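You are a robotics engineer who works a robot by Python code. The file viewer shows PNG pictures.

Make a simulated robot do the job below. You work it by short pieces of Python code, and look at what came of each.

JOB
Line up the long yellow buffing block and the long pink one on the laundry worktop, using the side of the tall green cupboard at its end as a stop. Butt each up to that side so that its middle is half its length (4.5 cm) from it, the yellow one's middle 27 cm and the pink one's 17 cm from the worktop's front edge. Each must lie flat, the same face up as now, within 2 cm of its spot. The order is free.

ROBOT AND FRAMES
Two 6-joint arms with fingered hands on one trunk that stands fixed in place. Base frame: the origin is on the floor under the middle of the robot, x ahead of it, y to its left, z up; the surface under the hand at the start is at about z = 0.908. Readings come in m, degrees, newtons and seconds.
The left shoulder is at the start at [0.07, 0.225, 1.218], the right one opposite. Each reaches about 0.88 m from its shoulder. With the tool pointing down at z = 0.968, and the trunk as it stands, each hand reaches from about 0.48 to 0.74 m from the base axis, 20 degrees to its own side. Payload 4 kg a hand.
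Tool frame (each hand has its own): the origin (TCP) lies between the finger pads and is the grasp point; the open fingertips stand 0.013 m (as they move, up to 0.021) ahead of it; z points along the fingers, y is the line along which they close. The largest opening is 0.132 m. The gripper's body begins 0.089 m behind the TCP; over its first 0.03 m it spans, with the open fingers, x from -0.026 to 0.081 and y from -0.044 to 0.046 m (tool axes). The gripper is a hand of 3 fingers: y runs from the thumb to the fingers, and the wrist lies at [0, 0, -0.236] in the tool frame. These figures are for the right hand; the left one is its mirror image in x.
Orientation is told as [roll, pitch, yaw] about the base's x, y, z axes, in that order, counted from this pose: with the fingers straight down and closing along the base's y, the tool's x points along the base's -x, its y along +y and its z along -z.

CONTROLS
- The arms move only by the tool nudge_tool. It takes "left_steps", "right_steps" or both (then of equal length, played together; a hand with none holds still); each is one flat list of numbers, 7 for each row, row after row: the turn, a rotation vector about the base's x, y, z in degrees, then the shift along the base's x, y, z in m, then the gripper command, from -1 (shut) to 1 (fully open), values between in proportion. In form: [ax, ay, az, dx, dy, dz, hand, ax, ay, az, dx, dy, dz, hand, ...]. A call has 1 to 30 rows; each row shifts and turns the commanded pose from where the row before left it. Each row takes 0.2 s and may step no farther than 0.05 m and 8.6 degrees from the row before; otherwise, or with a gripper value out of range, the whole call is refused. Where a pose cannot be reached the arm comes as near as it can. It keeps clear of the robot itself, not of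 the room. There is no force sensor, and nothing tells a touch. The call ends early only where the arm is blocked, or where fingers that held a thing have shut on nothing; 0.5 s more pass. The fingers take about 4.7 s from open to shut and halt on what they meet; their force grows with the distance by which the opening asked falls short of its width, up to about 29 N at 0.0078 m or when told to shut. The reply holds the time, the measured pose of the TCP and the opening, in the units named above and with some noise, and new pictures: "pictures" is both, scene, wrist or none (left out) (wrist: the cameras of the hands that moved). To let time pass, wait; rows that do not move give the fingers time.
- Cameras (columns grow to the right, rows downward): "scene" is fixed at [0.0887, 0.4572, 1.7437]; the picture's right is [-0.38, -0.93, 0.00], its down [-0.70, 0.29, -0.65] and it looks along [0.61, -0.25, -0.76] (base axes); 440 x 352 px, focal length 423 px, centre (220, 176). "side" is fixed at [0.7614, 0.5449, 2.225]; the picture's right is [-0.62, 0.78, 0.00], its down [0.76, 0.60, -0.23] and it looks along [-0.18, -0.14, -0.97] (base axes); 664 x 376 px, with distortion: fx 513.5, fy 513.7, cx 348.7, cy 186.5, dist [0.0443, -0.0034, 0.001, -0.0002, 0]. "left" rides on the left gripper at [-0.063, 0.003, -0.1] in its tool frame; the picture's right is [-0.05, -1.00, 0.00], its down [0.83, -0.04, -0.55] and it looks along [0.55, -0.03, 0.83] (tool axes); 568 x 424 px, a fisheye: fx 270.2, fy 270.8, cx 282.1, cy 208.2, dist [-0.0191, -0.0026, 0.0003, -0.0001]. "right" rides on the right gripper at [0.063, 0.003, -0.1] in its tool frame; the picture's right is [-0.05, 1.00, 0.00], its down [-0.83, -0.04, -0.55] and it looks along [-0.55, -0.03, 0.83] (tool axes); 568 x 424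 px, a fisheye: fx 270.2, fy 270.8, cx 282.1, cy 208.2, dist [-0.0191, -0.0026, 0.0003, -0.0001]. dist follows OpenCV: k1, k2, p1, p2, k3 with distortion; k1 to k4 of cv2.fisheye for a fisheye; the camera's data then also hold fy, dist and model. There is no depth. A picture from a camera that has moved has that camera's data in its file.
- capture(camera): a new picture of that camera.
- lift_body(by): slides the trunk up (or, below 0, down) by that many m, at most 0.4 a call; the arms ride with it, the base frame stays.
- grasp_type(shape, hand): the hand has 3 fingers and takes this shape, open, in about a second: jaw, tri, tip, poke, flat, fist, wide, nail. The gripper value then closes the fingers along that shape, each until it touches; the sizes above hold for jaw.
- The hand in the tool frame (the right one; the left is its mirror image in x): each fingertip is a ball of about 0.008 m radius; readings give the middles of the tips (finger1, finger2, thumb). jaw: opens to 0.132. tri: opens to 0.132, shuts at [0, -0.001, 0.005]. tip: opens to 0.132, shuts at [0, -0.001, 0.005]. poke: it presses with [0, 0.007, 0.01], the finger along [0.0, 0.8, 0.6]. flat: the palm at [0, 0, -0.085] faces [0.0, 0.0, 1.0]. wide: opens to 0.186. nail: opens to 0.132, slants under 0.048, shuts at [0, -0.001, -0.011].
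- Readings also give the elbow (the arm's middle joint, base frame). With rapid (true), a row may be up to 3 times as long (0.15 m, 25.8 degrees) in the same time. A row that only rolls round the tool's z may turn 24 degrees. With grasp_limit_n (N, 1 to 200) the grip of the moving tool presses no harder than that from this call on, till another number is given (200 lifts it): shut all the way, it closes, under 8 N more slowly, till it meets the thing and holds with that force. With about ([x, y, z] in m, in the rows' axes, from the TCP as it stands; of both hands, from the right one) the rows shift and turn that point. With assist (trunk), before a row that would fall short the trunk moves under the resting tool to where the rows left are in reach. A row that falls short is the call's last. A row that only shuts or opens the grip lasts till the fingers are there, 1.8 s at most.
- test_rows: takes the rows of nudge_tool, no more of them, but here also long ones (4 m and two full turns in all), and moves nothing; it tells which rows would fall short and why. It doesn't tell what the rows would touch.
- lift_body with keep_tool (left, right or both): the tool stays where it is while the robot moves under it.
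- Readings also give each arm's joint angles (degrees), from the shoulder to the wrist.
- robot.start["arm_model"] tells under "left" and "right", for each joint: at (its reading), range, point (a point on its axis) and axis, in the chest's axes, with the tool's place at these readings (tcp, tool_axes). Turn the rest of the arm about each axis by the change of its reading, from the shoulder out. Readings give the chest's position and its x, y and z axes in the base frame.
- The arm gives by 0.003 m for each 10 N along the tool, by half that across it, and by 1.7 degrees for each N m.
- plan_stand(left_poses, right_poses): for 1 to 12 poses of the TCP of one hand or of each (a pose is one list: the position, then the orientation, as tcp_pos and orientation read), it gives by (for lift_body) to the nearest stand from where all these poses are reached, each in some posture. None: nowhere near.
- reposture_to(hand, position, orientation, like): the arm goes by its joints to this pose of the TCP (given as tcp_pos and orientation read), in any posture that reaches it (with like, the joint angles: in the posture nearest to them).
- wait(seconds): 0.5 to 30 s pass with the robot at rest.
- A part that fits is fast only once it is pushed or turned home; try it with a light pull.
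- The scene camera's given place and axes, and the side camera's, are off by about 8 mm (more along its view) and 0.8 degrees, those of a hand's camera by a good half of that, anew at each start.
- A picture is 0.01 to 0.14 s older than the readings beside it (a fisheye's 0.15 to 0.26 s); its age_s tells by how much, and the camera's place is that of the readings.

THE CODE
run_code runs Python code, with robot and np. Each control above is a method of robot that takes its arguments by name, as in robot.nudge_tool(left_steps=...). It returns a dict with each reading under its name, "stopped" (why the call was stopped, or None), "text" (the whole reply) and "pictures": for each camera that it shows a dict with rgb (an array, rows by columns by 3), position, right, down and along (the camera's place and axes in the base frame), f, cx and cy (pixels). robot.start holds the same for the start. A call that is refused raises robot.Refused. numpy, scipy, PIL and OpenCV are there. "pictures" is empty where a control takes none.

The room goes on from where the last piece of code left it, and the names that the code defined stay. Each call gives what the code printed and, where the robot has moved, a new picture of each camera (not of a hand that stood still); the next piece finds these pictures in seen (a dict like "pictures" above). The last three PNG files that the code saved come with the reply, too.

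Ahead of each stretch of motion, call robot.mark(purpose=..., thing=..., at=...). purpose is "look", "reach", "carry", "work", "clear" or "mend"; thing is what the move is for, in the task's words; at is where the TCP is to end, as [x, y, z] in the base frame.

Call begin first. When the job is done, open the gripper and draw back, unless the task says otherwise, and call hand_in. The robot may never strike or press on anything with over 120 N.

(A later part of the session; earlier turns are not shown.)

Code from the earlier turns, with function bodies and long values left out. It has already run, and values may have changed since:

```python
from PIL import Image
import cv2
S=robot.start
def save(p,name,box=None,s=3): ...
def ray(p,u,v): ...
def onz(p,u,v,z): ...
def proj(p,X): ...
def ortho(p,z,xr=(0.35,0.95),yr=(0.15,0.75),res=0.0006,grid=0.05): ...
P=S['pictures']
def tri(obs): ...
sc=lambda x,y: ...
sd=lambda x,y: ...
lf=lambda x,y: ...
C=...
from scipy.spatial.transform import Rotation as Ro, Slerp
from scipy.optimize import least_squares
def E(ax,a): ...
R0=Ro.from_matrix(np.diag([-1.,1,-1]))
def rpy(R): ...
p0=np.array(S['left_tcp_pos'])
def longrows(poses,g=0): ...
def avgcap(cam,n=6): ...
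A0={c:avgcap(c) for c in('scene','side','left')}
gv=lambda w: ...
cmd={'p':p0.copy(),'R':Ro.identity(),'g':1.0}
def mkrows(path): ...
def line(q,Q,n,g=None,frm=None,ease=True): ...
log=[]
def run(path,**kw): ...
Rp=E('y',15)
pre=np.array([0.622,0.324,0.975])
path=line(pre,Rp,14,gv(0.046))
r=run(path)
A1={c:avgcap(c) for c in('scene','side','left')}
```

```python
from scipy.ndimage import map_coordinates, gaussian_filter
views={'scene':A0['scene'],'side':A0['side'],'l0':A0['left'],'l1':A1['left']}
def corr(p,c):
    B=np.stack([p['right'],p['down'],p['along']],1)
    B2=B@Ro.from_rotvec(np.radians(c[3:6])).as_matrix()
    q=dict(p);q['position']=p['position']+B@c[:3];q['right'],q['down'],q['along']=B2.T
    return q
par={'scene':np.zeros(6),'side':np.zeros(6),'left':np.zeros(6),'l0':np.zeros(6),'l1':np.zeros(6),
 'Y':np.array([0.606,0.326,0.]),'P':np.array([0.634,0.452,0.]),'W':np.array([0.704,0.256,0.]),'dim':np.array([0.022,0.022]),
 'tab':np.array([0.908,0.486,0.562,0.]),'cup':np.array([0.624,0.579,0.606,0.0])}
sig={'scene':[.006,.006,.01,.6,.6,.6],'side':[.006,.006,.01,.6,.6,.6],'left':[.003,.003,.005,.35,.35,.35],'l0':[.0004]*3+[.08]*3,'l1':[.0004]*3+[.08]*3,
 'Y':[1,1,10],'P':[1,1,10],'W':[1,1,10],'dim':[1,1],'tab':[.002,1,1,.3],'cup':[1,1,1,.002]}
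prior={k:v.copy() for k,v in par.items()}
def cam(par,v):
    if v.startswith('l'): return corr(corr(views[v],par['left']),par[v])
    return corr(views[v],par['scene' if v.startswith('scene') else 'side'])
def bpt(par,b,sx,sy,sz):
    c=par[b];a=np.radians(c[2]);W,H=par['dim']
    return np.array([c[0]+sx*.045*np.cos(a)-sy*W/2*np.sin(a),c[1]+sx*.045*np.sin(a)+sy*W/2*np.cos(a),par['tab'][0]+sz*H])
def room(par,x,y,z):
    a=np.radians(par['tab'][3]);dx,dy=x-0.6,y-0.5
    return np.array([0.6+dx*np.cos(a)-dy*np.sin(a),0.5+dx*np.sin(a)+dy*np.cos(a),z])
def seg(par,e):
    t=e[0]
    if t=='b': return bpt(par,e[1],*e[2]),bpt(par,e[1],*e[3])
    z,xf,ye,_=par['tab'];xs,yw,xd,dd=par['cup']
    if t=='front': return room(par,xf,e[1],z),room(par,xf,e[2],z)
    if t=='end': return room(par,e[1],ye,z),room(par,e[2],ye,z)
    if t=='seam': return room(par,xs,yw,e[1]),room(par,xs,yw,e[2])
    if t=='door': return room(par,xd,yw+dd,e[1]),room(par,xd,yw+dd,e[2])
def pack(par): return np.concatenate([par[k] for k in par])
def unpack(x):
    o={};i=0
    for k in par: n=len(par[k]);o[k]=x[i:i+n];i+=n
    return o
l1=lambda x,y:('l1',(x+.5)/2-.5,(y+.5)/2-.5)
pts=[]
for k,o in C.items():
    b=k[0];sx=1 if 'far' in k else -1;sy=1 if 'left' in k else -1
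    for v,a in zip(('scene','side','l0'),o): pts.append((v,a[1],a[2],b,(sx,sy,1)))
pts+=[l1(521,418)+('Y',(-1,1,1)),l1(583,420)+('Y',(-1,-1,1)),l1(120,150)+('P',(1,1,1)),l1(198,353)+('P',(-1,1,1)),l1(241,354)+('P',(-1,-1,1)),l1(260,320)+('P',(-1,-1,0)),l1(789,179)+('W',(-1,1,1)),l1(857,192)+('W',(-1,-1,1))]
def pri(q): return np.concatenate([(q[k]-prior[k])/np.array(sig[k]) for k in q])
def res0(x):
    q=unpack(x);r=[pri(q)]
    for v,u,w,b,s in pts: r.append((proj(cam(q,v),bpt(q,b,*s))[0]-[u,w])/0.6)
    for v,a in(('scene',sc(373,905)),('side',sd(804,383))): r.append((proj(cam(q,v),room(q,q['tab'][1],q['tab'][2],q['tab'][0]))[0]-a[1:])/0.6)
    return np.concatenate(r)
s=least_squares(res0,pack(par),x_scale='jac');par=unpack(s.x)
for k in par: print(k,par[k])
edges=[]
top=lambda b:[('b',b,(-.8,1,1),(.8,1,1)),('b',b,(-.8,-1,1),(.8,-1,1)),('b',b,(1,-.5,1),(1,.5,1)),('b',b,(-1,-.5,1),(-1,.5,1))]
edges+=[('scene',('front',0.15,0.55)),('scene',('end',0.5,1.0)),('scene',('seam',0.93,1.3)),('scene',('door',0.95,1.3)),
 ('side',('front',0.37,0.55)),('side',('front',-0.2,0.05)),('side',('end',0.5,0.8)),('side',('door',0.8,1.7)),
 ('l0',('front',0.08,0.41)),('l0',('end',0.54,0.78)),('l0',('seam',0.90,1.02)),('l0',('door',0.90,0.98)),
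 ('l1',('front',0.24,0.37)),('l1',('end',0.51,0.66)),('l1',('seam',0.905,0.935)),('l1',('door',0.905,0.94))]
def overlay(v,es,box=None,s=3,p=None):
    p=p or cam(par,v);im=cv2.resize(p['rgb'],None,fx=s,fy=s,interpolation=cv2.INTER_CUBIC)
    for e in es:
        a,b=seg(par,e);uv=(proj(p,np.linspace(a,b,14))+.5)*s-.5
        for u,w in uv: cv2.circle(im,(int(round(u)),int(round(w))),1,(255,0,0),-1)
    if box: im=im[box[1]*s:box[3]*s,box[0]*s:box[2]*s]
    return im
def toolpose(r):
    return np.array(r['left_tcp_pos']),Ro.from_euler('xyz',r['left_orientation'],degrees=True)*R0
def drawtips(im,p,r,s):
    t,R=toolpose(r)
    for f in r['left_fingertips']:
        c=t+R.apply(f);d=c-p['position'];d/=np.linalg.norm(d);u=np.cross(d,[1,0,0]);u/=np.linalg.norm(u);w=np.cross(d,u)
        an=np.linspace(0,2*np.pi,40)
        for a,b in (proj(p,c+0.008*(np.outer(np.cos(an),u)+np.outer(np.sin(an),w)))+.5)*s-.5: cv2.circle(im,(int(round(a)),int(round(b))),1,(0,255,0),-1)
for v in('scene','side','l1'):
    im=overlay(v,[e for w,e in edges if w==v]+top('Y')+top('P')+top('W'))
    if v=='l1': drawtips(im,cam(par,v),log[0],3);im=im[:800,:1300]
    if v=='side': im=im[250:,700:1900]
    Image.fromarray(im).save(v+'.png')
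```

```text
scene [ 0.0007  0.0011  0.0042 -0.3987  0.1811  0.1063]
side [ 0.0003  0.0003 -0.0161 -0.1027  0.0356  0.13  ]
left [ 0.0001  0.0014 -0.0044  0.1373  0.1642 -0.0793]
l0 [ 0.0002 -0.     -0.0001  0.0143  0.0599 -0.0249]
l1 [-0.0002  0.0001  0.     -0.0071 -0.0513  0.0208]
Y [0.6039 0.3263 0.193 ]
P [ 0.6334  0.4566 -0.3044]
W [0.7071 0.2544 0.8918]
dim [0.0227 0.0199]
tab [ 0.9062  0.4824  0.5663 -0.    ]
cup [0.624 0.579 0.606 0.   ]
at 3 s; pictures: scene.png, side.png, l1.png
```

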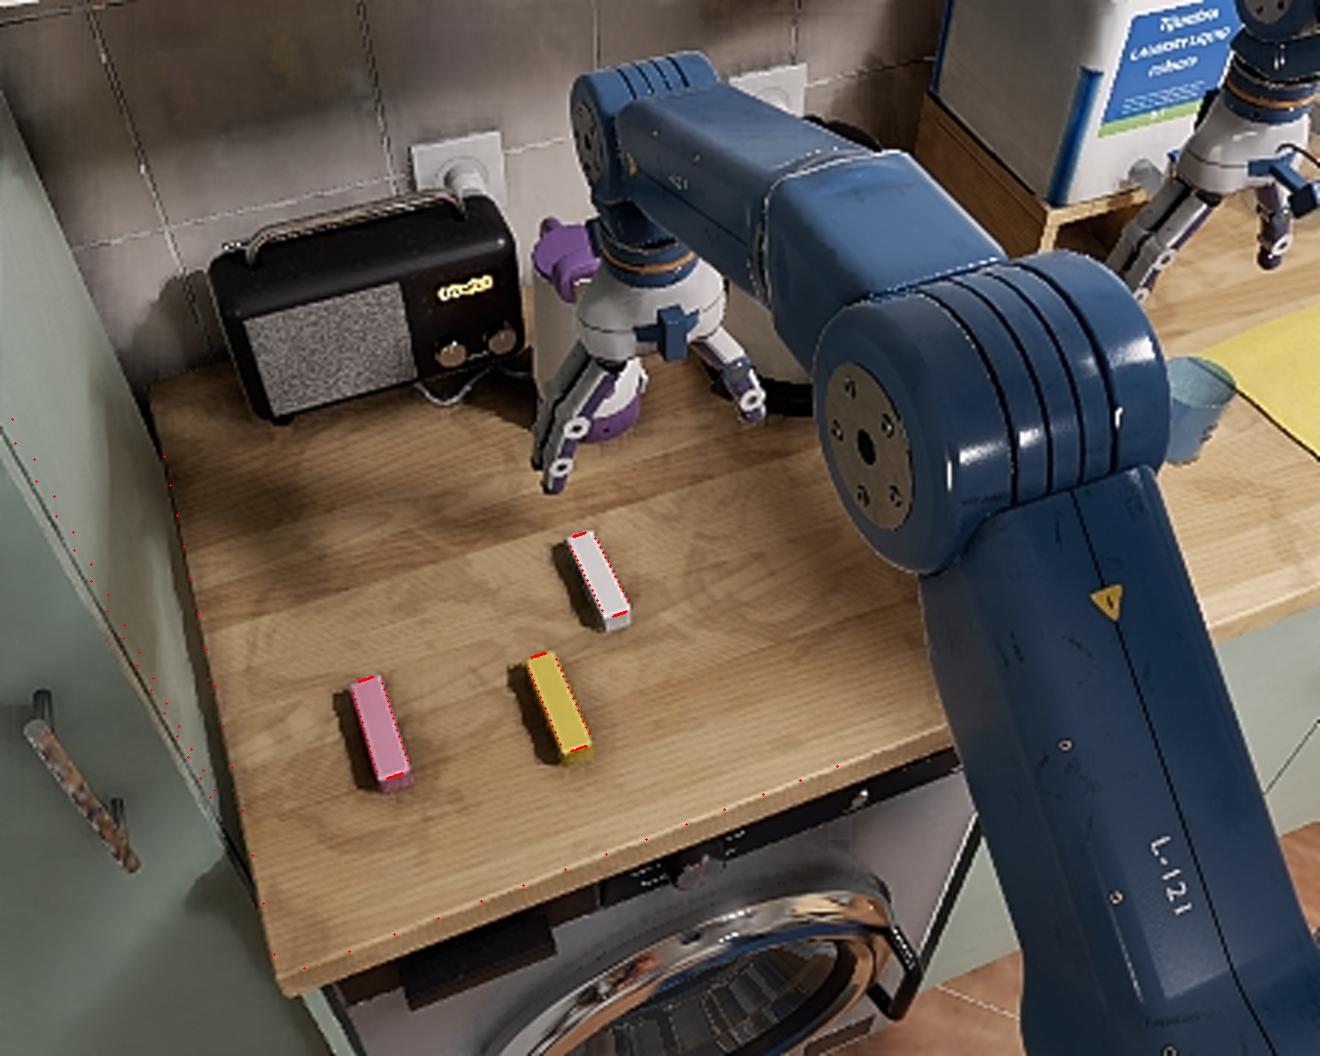

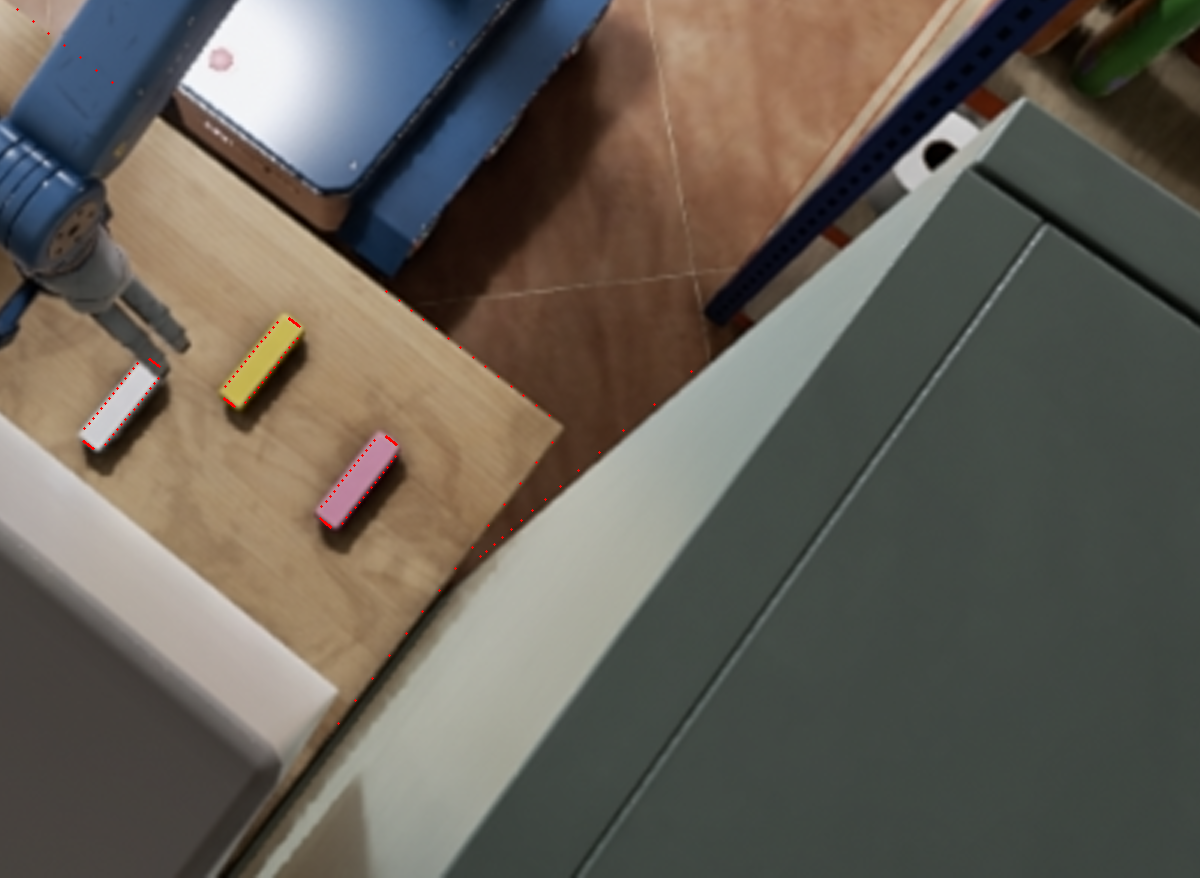

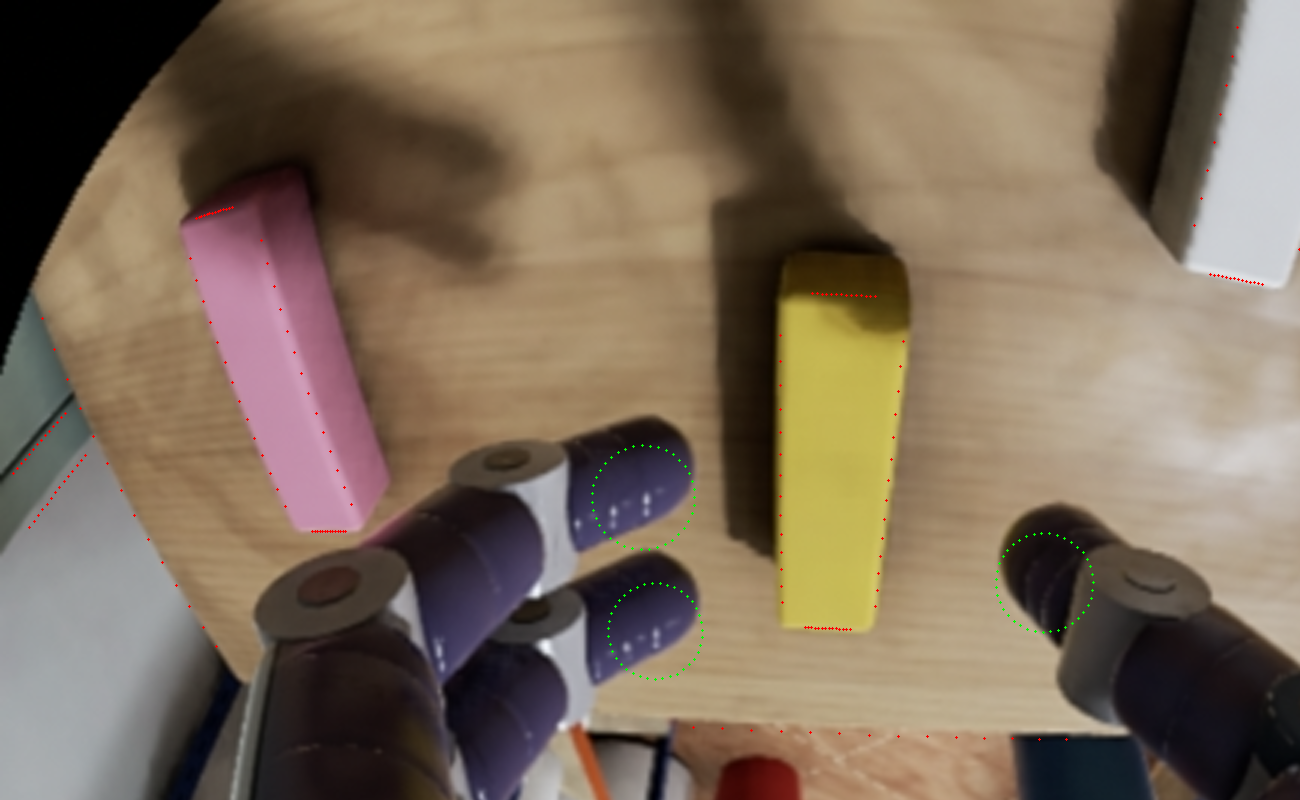

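```python
ims=[]
for v,r in(('l0',S),('l1',log[0])):
    im=overlay(v,[],s=3,p=views[v]);drawtips(im,views[v],r,3);ims.append(im[330:780,250:1450])
Image.fromarray(np.vstack(ims)).save('tips.png')
ims=[]
for p,r,b in((A0['scene'],S,(170,105,270,175)),(A1['scene'],log[0],(130,165,230,235))):
    p=corr(p,par['scene']);im=overlay(None,[],s=8,p=p);drawtips(im,p,r,8);ims.append(im[b[1]*8:b[3]*8,b[0]*8:b[2]*8])
Image.fromarray(np.vstack(ims)).save('tips2.png')
ims=[]
for p,r,b in((A0['side'],S,(230,160,330,230)),(A1['side'],log[0],(260,180,360,250))):
    p=corr(p,par['side']);im=overlay(None,[],s=8,p=p);drawtips(im,p,r,8);ims.append(im[b[1]*8:b[3]*8,b[0]*8:b[2]*8])
Image.fromarray(np.vstack(ims)).save('tips3.png')
```

```text
at 3 s; pictures: tips.png, tips2.png, tips3.png
```

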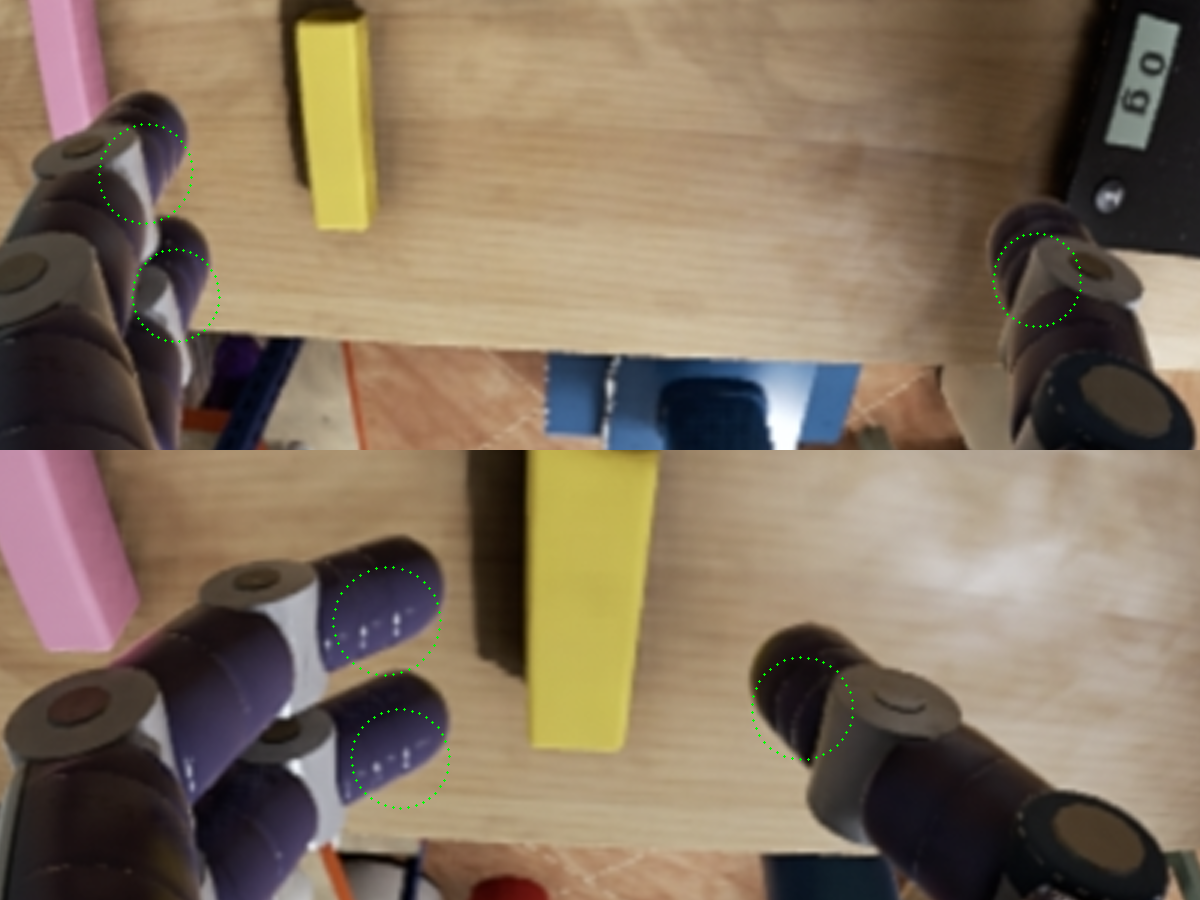

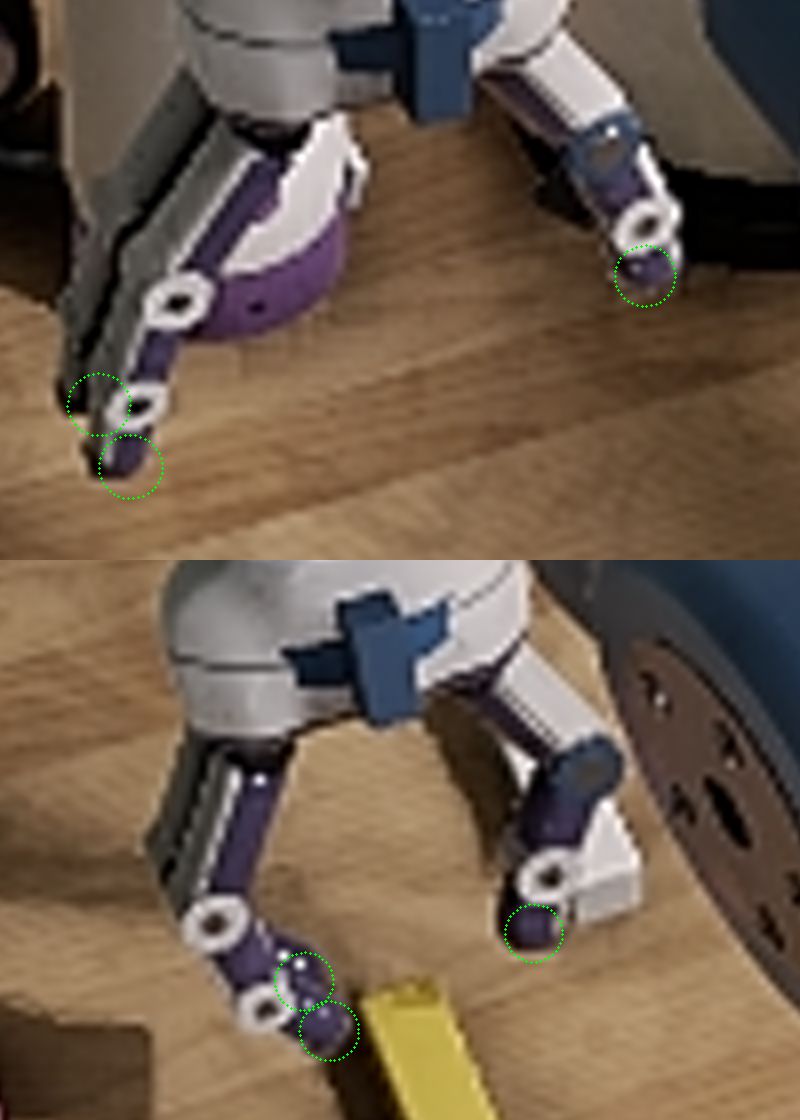

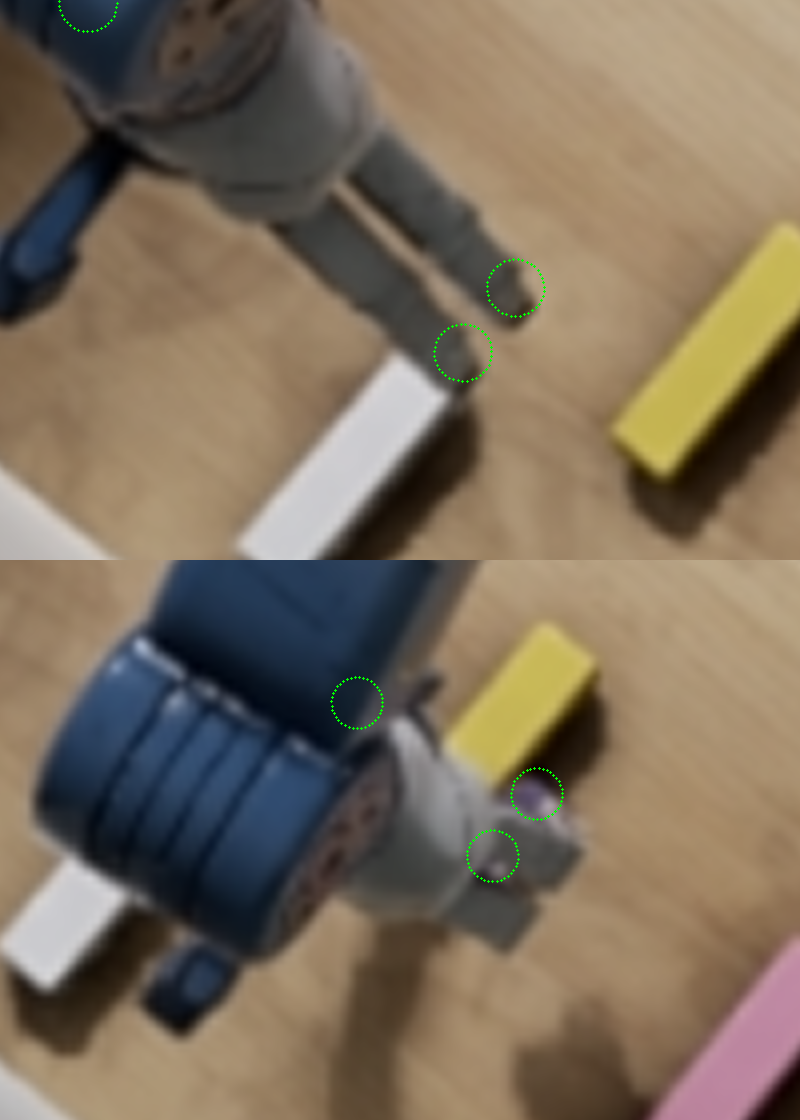

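```python
tipobs=[]
def addtip(v,r,i,u,w,sg):
    t,R=toolpose(r);f=np.array(r['left_fingertips'][i]);f[0]=[-.012,.012,0][i];f[2]=[.005,.005,.004][i]
    tipobs.append((v,t+R.apply(f),np.array([u,w]),sg))
t3=lambda x,y:((x+250+.5)/3-.5,(y+330+.5)/3-.5)
for i,a in enumerate([(141,140),(168,263),(1031,245)]): addtip('l0',S,i,*t3(*a),1.2)
for i,a in enumerate([(388,140),(399,271),(800,224)]): addtip('l1',log[0],i,*t3(*a),1.2)
t8=lambda x,y,o:((x+.5)/8-.5+o[0],(y+.5)/8-.5+o[1])
for i,a in enumerate([(85,386),(117,449),(645,261)]): addtip('scene',S,i,*t8(*a,(170,105)),0.7)
addtip('scene',log[0],1,*t8(322,461,(130,165)),.7);addtip('scene',log[0],2,*t8(530,360,(130,165)),.7)
addtip('side',S,1,*t8(503,295,(230,160)),.7);addtip('side',S,0,*t8(450,362,(230,160)),.7)
par['cup']=np.array([0.624,0.589,0.606,0.0])
def findedge(v,e,rng,n=12,mode=None,p=None):
    p=p or cam(par,v);a,b=seg(par,e);X=np.linspace(a,b,n);uv=proj(p,X);t=proj(p,X+(b-a)*1e-3)-uv;t/=np.linalg.norm(t,axis=1)[:,None];nr=np.stack([-t[:,1],t[:,0]],1)
    im=(p['rgbf']/255)**1.0;out=[];ss=np.arange(-rng-1,rng+1.01,0.1)
    for c,tt,nn in zip(uv,t,nr):
        if not(3<c[0]<im.shape[1]-4 and 3<c[1]<im.shape[0]-4): continue
        prof=np.mean([[map_coordinates(im[...,k],[(c[1]+o*tt[1]+ss*nn[1]),(c[0]+o*tt[0]+ss*nn[0])],order=1) for k in range(3)] for o in(-1.5,-.75,0,.75,1.5)],0)
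        if e[0]=='seam': g=gaussian_filter(prof.sum(0),6,order=2,mode='nearest')
        else: g=np.linalg.norm([gaussian_filter(x,5,order=1,mode='nearest') for x in prof],axis=0)
        j=10+np.argmax(g[10:-10]);out.append(c+ss[j]*nn)
    return np.array(out)
sil=[('l1',('b','Y',(-.8,1,1),(.7,1,1))),('l1',('b','Y',(-.8,-1,1),(.7,-1,1))),('l1',('b','Y',(-1,-.6,1),(-1,.6,1))),('l1',('b','Y',(1,-.5,0),(1,.5,0))),
('l1',('b','P',(-.8,1,1),(.8,1,1))),('l1',('b','P',(-.8,-1,0),(.8,-1,0))),('l1',('b','P',(-1,-.6,1),(-1,.6,1))),
('l0',('b','P',(-.6,1,1),(.8,1,1))),('l0',('b','P',(-.5,-1,0),(.8,-1,0))),('l0',('b','Y',(-.8,1,1),(.8,1,1))),('l0',('b','Y',(-.8,-1,0),(.8,-1,0))),('l0',('b','Y',(-1,-.6,1),(-1,.6,1)))]
sil+=[('side',e) for e in top('Y')+top('P')]+[('scene',e) for e in top('Y')[:3]+top('P')[:3]]+[('scene',('b',b,(-1,-.5,0),(-1,.5,0))) for b in 'YP']
def localrays(v,uv):
    p=views[v];B=np.stack([p['right'],p['down'],p['along']],1)
    return np.array([np.linalg.solve(B,ray(p,*a)[1]) for a in uv])
def eres(q,v,e,L,cams):
    p=cams[v];a,b=seg(q,e);n=np.cross(a-p['position'],b-p['position']);n/=np.linalg.norm(n)
    B=np.stack([p['right'],p['down'],p['along']],1)
    return (L@B.T@n)*p['f']
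def fit(rngs):
    global par,eo,s
    for rng in rngs:
        eo=[(v,e,localrays(v,findedge(v,e,rng if e[0] in('seam','door') and v!='scene' else min(rng,2)))) for v,e in edges+sil if not(v=='scene' and e[0] in('front','door'))]
        def res(x):
            q=unpack(x);cams={v:cam(q,v) for v in views};r=[pri(q)]
            for v,u,w,b,s_ in pts: r.append((proj(cams[v],bpt(q,b,*s_))[0]-[u,w])/1.0)
            for v,X,uv,sg in tipobs: r.append((proj(cams[v],X)[0]-uv)/sg)
            for v,e,L in eo:
                d=eres(q,v,e,L,cams);r.append(np.sign(d)*np.sqrt(2*(np.sqrt(1+d*d)-1))/0.4/np.sqrt(len(L)/2))
            return np.concatenate(r)
        s=least_squares(res,pack(par),x_scale='jac');par=unpack(s.x)
    sdv=unpack(np.sqrt(np.diag(np.linalg.inv(s.jac.T@s.jac))))
    for k in par: print(k,par[k],'+-',sdv[k])
    cams={v:cam(par,v) for v in views}
    for v,e,L in eo:
        d=eres(par,v,e,L,cams);print(v,e,'%.2f %.2f'%(d.mean(),d.std()))
fit([4,2,1.5])
for v in('scene','side','l0'):
    im=overlay(v,[e for w,e in edges+sil if w==v])
    if v=='l0': drawtips(im,cam(par,v),S,3);im=im[:800,:1400]
    if v=='side': im=im[250:,700:1900]
    Image.fromarray(im).save(v+'.png')
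```

```text
scene [ 0.0012  0.0054  0.0112 -0.3653  0.2394  0.122 ] +- [0.0034 0.0039 0.003  0.2427 0.2115 0.1779]
side [ 0.0034  0.0028 -0.0038  0.1124  0.0123  0.3024] +- [0.0038 0.0033 0.004  0.1488 0.1691 0.1844]
left [ 0.0012  0.0054  0.0001 -0.0648 -0.1475 -0.0026] +- [0.0005 0.0005 0.0006 0.1409 0.1529 0.1334]
l0 [ 0.0005  0.0001 -0.0002  0.0409  0.0123 -0.0135] +- [0.0003 0.0003 0.0004 0.0708 0.0681 0.0673]
l1 [-0.0005 -0.      0.0002 -0.0443 -0.02    0.0134] +- [0.0003 0.0003 0.0004 0.072  0.0699 0.0675]
Y [ 0.5982  0.3261 -0.1132] +- [0.0005 0.0003 0.3043]
P [ 0.6283  0.4552 -0.6631] +- [0.0006 0.0005 0.3729]
W [0.7007 0.2543 0.4166] +- [0.0006 0.0005 0.5351]
dim [0.0232 0.0194] +- [0.0002 0.0004]
tab [ 0.9082  0.4809  0.5637 -0.1906] +- [0.0007 0.001  0.0009 0.173 ]
cup [ 0.6191  0.5831  0.6021 -0.0006] +- [0.0009 0.0011 0.001  0.0012]
scene ('end', 0.5, 1.0) -0.42 0.36
scene ('seam', 0.93, 1.3) -0.02 0.07
side ('front', 0.37, 0.55) -0.30 0.09
side ('front', -0.2, 0.05) -0.08 0.50
side ('end', 0.5, 0.8) -0.33 0.11
side ('door', 0.8, 1.7) -0.04 0.09
l0 ('front', 0.08, 0.41) -0.16 0.21
l0 ('end', 0.54, 0.78) 0.58 0.38
l0 ('seam', 0.9, 1.02) -0.08 0.06
l0 ('door', 0.9, 0.98) -0.40 0.59
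l1 ('front', 0.24, 0.37) 0.45 0.51
l1 ('end', 0.51, 0.66) 0.17 0.31
l1 ('seam', 0.905, 0.935) 0.06 0.05
l1 ('door', 0.905, 0.94) 0.20 0.12
l1 ('b', 'Y', (-0.8, 1, 1), (0.7, 1, 1)) -0.19 0.59
l1 ('b', 'Y', (-0.8, -1, 1), (0.7, -1, 1)) 0.60 0.37
l1 ('b', 'Y', (-1, -0.6, 1), (-1, 0.6, 1)) -0.32 0.29
l1 ('b', 'Y', (1, -0.5, 0), (1, 0.5, 0)) -0.02 0.17
l1 ('b', 'P', (-0.8, 1, 1), (0.8, 1, 1)) 0.06 0.19
l1 ('b', 'P', (-0.8, -1, 0), (0.8, -1, 0)) -0.47 0.13
l1 ('b', 'P', (-1, -0.6, 1), (-1, 0.6, 1)) -0.03 0.09
l0 ('b', 'P', (-0.6, 1, 1), (0.8, 1, 1)) 0.25 0.13
l0 ('b', 'P', (-0.5, -1, 0), (0.8, -1, 0)) -0.35 0.19
l0 ('b', 'Y', (-0.8, 1, 1), (0.8, 1, 1)) -0.31 0.14
l0 ('b', 'Y', (-0.8, -1, 0), (0.8, -1, 0)) -0.32 0.20
l0 ('b', 'Y', (-1, -0.6, 1), (-1, 0.6, 1)) 0.35 0.09
side ('b', 'Y', (-0.8, 1, 1), (0.8, 1, 1)) -0.11 0.08
side ('b', 'Y', (-0.8, -1, 1), (0.8, -1, 1)) 0.12 0.05
side ('b', 'Y', (1, -0.5, 1), (1, 0.5, 1)) -0.05 0.17
side ('b', 'Y', (-1, -0.5, 1), (-1, 0.5, 1)) 0.16 0.05
side ('b', 'P', (-0.8, 1, 1), (0.8, 1, 1)) 0.18 0.13
side ('b', 'P', (-0.8, -1, 1), (0.8, -1, 1)) 0.47 0.10
side ('b', 'P', (1, -0.5, 1), (1, 0.5, 1)) -0.20 0.09
side ('b', 'P', (-1, -0.5, 1), (-1, 0.5, 1)) 0.23 0.08
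scene ('b', 'Y', (-0.8, 1, 1), (0.8, 1, 1)) -0.08 0.09
scene ('b', 'Y', (-0.8, -1, 1), (0.8, -1, 1)) -0.01 0.08
scene ('b', 'Y', (1, -0.5, 1), (1, 0.5, 1)) 0.02 0.04
scene ('b', 'P', (-0.8, 1, 1), (0.8, 1, 1)) 0.18 0.06
scene ('b', 'P', (-0.8, -1, 1), (0.8, -1, 1)) 0.26 0.12
scene ('b', 'P', (1, -0.5, 1), (1, 0.5, 1)) -0.27 0.06
scene ('b', 'Y', (-1, -0.5, 0), (-1, 0.5, 0)) -0.85 0.80
scene ('b', 'P', (-1, -0.5, 0), (-1, 0.5, 0)) 0.60 0.46
at 3 s; pictures: scene.png, side.png, l0.png
```

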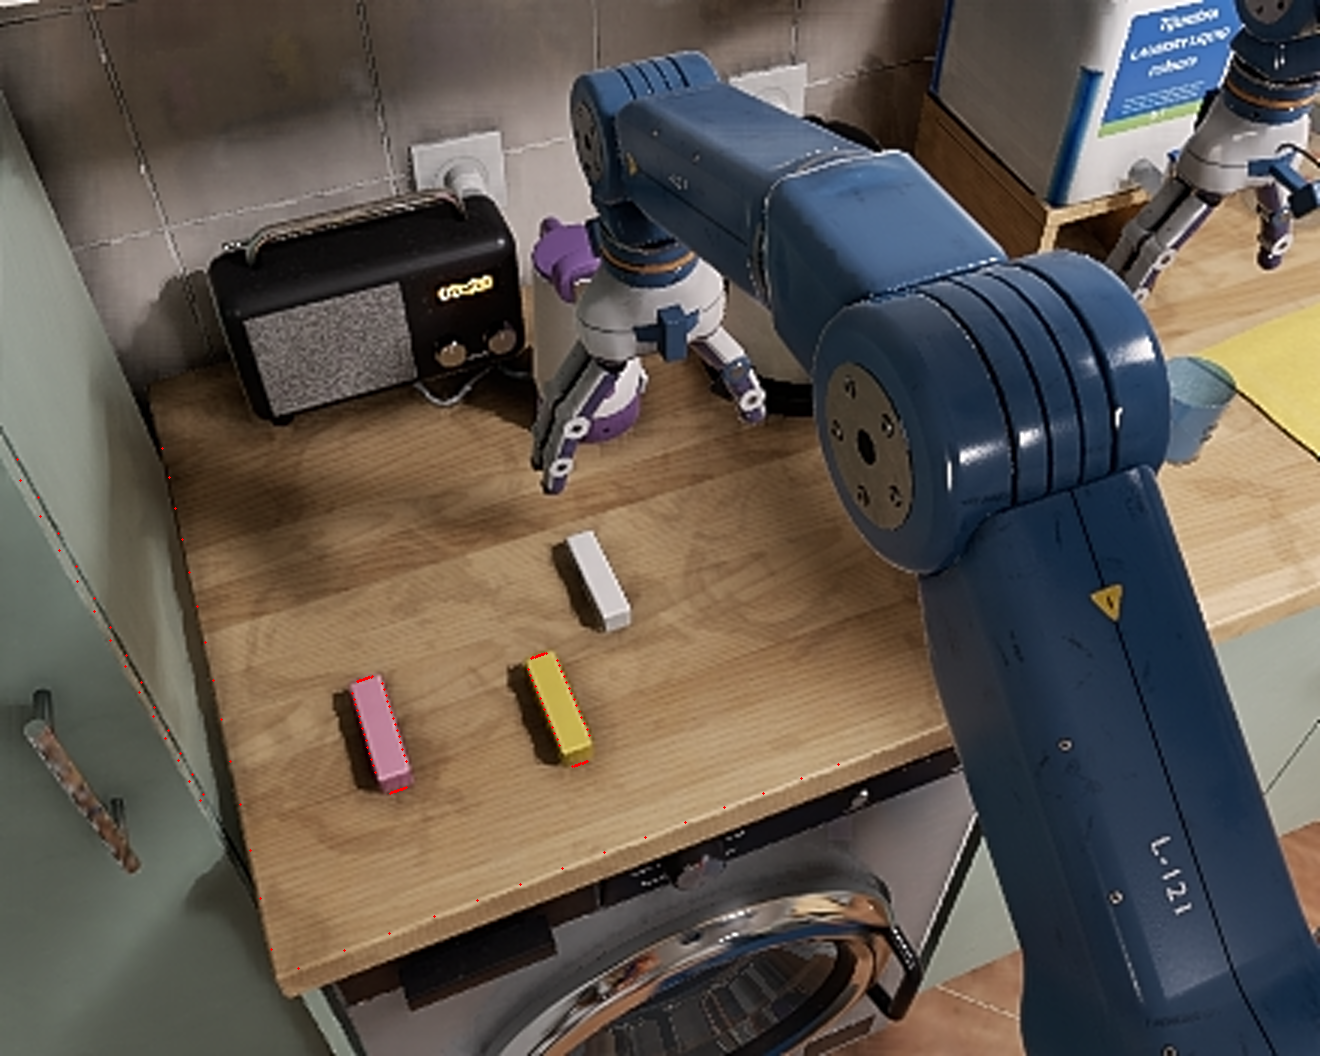

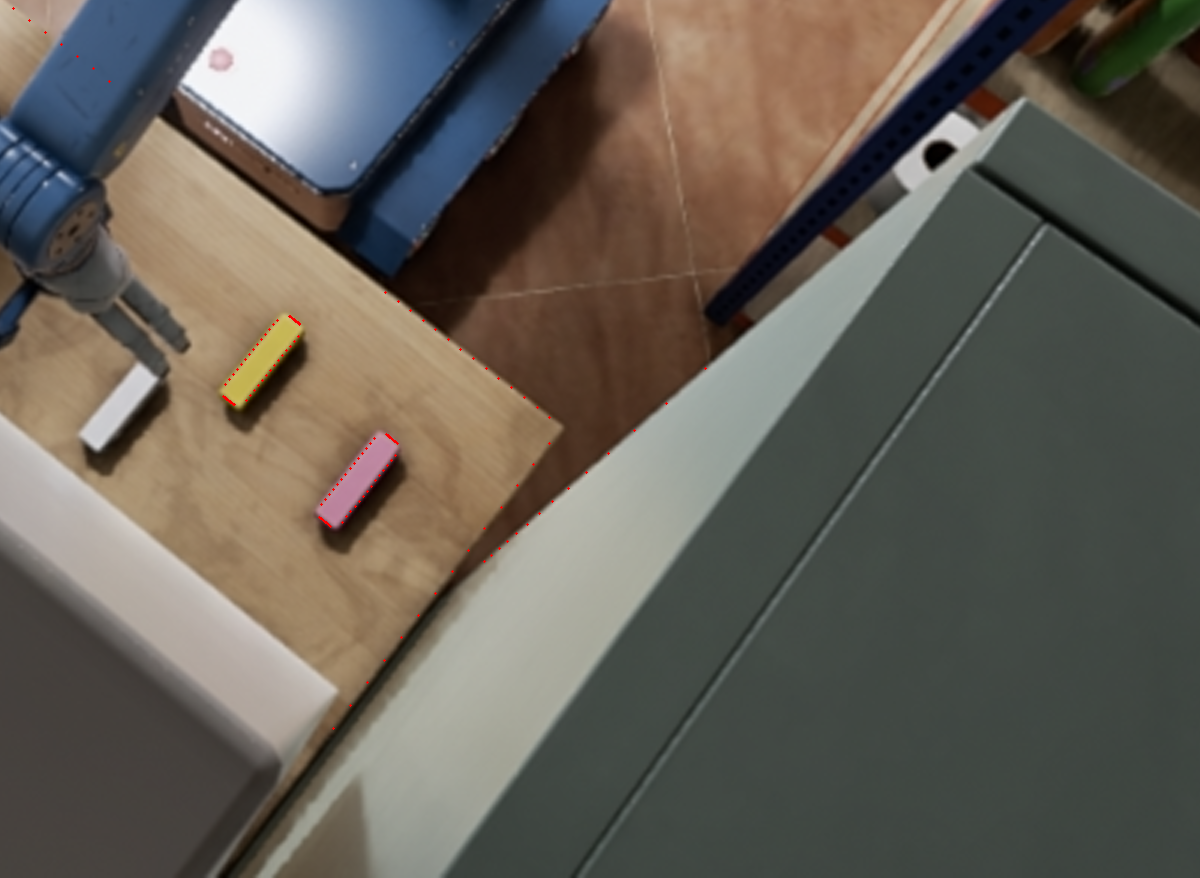

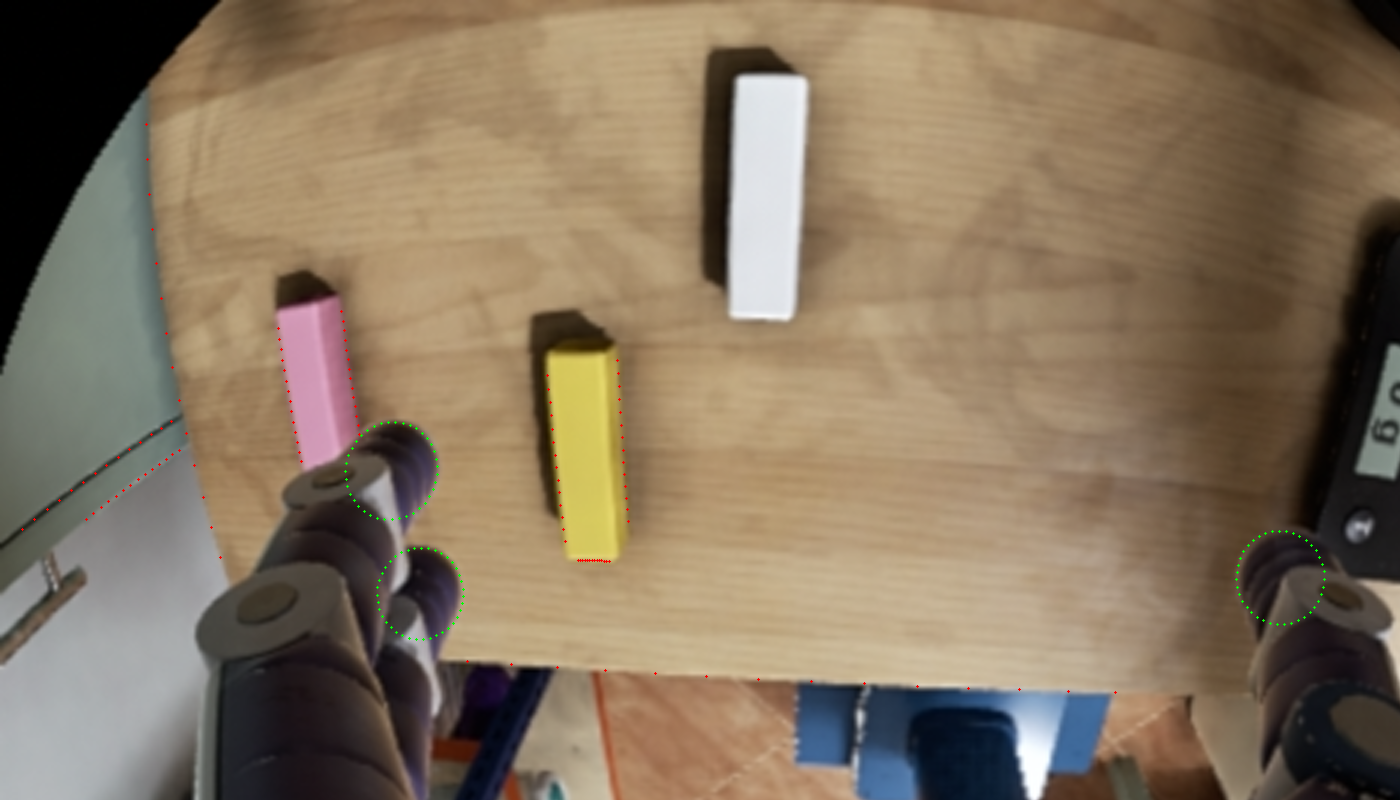

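```python
gp=np.array([0.613,0.3262,0.9266])
robot.mark(purpose='reach',thing='long yellow buffing block',at=gp.tolist())
path=line(gp,Rp,5,gv(0.038))+[(gp,Rp,-1.0)]
rg=run(path,grasp_limit_n=10)
A2={c:avgcap(c,4) for c in('scene','left')}
p=corr(A2['left'],par['left']);im=overlay(None,top('Y'),s=3,p=p);drawtips(im,p,rg,3)
Image.fromarray(im[100:1000,300:1400]).save('left.png')
save(A2['scene'],'scene.png',(100,160,260,290),6)
```

```text
stopped None cmd [0.613  0.3262 0.9266] [ 0. 15.  0.]
time: 7.0
left_tcp_pos: [0.6122, 0.3271, 0.9285]
left_orientation: [0.0, 14.9, -0.3]
left_grip_width: 0.0192
left_shape: jaw
left_fingertips: [[-0.0126, 0.0178, 0.0044], [0.0121, 0.0175, 0.0049], [-0.0012, -0.0189, 0.0038]]
left_joint angles: [113.9, 11.3, 0.0, 56.9, -7.3, -70.4, 83.3]
left_elbow: [0.3703, 0.2879, 1.322]
left joints allow a turn about the tool's z of: [250.0, -90.0]
trunk travel left (down, up): [-0.751, 0.089]
chest position: [0.0232, -0.0004, 1.2178]
chest axes: [[0.9998, 0.0, -0.0192], [0.0, 1.0, 0.0], [0.0192, 0.0, 0.9998]]
at 7 s; pictures: scene, left, side, left.png, scene.png
```

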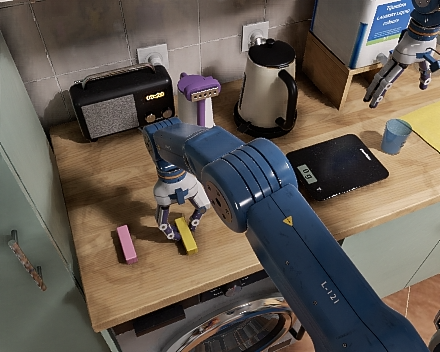

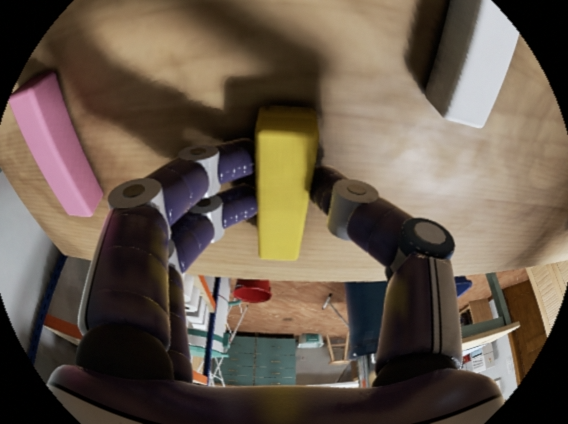

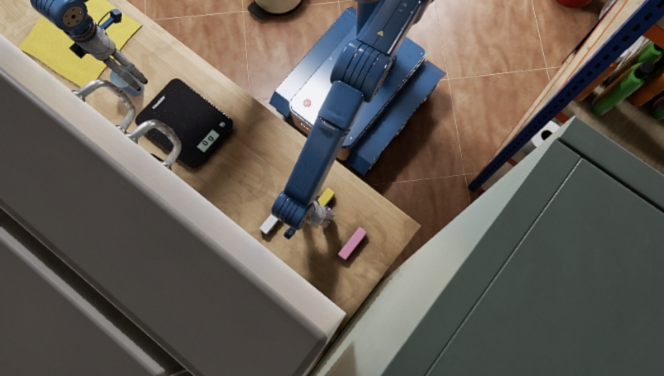

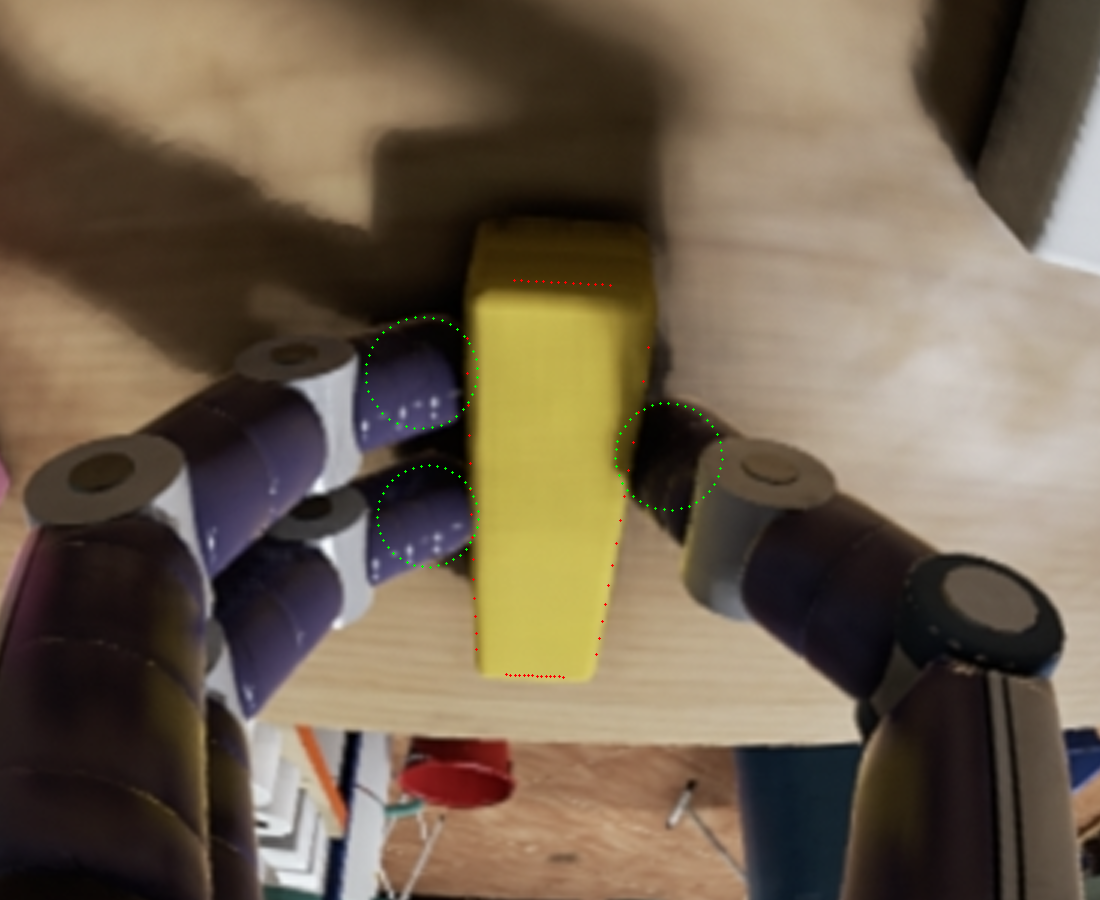

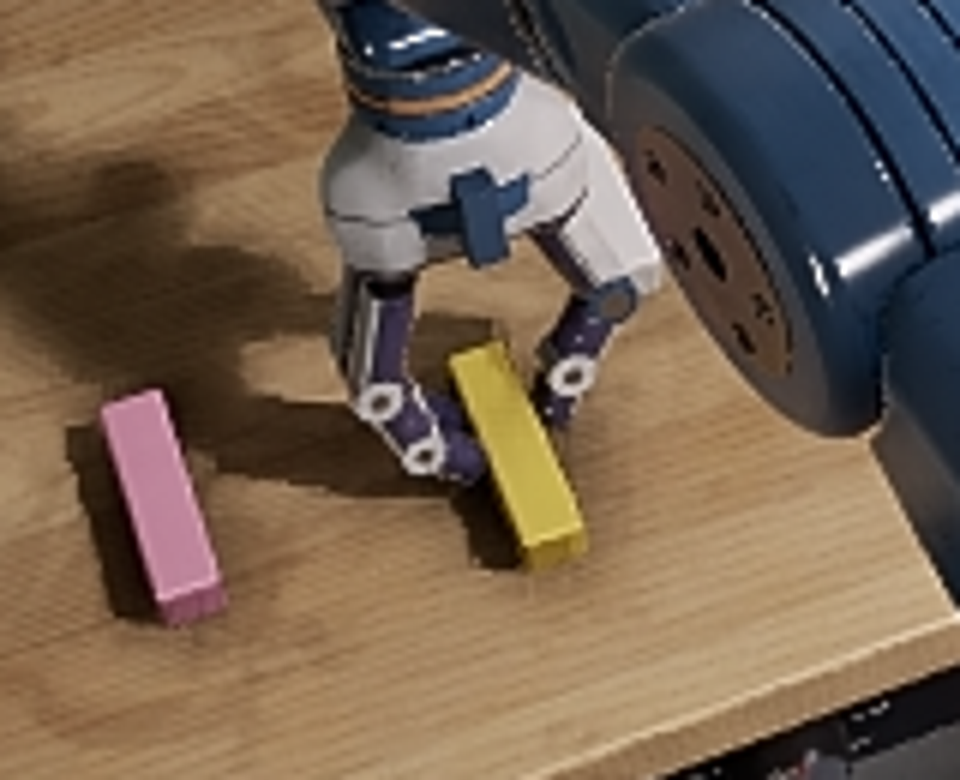

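```python
views['l2']=A2['left'];par['l2']=np.zeros(6);prior['l2']=np.zeros(6)
for k in('l0','l1','l2'): sig[k]=[.0006]*3+[.1]*3
edges+=[('l2',('front',0.24,0.37))]
sil+=[('l2',('b','P',(-.8,1,1),(.6,1,1))),('l2',('b','P',(-.8,-1,0),(.8,-1,0))),('l2',('b','P',(-1,-.6,1),(-1,.6,1))),
('l2',('b','Y',(-1,-.6,1),(-1,.6,1))),('l2',('b','Y',(1,-.5,1),(1,.5,1))),('l2',('b','Y',(1,-.5,0),(1,.5,0)))]
import io,contextlib
def qfit(rngs,last=0):
    b=io.StringIO()
    with contextlib.redirect_stdout(b): fit(rngs)
    L=b.getvalue().split('\n');print('\n'.join(L[:len(par)]+(L[-last-1:] if last else [])))
qfit([3,2],6)
def placepose(tp,tR,bc,byaw,turn,target,a,W=0.022,H=0.022,zt=0.908):
    # tp,tR: tool at the grasp (tR counted from the straight-down pose); block flat at bc
    Rz=E('z',turn-byaw);p=np.array([*target,zt])+Rz.apply(tp-np.array([*bc,zt]));R=Rz*tR
    e=np.array([target[0]-W/2,target[1],zt]);Ry=E('y',-a)
    return e+Ry.apply(p-e),Ry*R
tg=np.array([0.6126,0.3267,0.9278])
for a in(19,20,21,22,23):
    pp,Rq=placepose(tg,Rp,par['Y'][:2],0,-90,(0.751,0.538),a)
    up=gp+[0,0.005,0.045]
    t=robot.test_rows(left_steps=longrows([(gp,Rp),(up,Rp),(pp+[-0.01,-0.03,0.04],Rq),(pp+[0,-0.012,0.008],Rq),(pp+[0,0.002,-0.001],Rq)],-1))
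    print(a,pp,t['text'])
```

```text
scene [ 0.0008  0.0052  0.0094 -0.3854  0.2712  0.141 ] +- [0.0034 0.004  0.0029 0.2426 0.2132 0.1788]
side [ 0.0033  0.0029 -0.0057  0.1311  0.0339  0.2726] +- [0.0038 0.0033 0.0039 0.1478 0.1677 0.185 ]
left [ 0.0012  0.0048 -0.0002 -0.2499 -0.1983 -0.1694] +- [0.0006 0.0005 0.0006 0.1288 0.1562 0.1306]
l0 [ 0.0008  0.0003 -0.0001  0.0944  0.0344  0.0373] +- [0.0005 0.0004 0.0005 0.0842 0.0814 0.0769]
l1 [-0.0006  0.0002  0.0009 -0.0409  0.0058  0.0816] +- [0.0004 0.0004 0.0004 0.0841 0.0829 0.0755]
Y [ 0.5976  0.3262 -0.0867] +- [0.0005 0.0003 0.3032]
P [ 0.6279  0.4554 -0.7279] +- [0.0006 0.0005 0.3434]
W [0.7005 0.2546 0.1324] +- [0.0006 0.0005 0.5358]
dim [0.0229 0.02  ] +- [0.0002 0.0002]
tab [ 0.9078  0.4803  0.5645 -0.1992] +- [0.0006 0.001  0.0009 0.1736]
cup [ 0.6184  0.5836  0.6013 -0.0005] +- [0.0009 0.0011 0.001  0.0012]
l2 [-0.0002 -0.0003 -0.0007 -0.0739 -0.0564 -0.1327] +- [0.0005 0.0004 0.0005 0.0872 0.0921 0.0821]
l2 ('b', 'P', (-0.8, 1, 1), (0.6, 1, 1)) 0.42 0.18
l2 ('b', 'P', (-0.8, -1, 0), (0.8, -1, 0)) -0.25 0.09
l2 ('b', 'P', (-1, -0.6, 1), (-1, 0.6, 1)) 0.27 0.16
l2 ('b', 'Y', (-1, -0.6, 1), (-1, 0.6, 1)) -1.01 0.21
l2 ('b', 'Y', (1, -0.5, 1), (1, 0.5, 1)) -0.20 0.07
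l2 ('b', 'Y', (1, -0.5, 0), (1, 0.5, 0)) 0.17 0.17

19 [0.7444 0.523  0.9305] left hand would fall short: row 4 (row 4: the arm is stretched; short by 0.013 m and 0.0 degrees; the last pose is in reach with the trunk moved by -0.05 m; with assist the robot looks for a place from which the rows are in reach)
left fingertips at the last pose, as now bent (base frame): [[0.763, 0.515, 0.93], [0.761, 0.538, 0.935], [0.726, 0.526, 0.921]]
20 [0.744  0.523  0.9305] every row is in reach
left fingertips at the last pose, as now bent (base frame): [[0.762, 0.515, 0.93], [0.76, 0.538, 0.936], [0.726, 0.526, 0.921]]
21 [0.7436 0.523  0.9306] every row is in reach
left fingertips at the last pose, as now bent (base frame): [[0.762, 0.515, 0.93], [0.76, 0.538, 0.936], [0.726, 0.526, 0.921]]
22 [0.7433 0.523  0.9307] every row is in reach
left fingertips at the last pose, as now bent (base frame): [[0.762, 0.515, 0.931], [0.759, 0.538, 0.936], [0.726, 0.526, 0.921]]
23 [0.7429 0.523  0.9307] every row is in reach
left fingertips at the last pose, as now bent (base frame): [[0.761, 0.515, 0.931], [0.759, 0.538, 0.937], [0.726, 0.526, 0.92]]
at 7 s; pictures: scene, side
```

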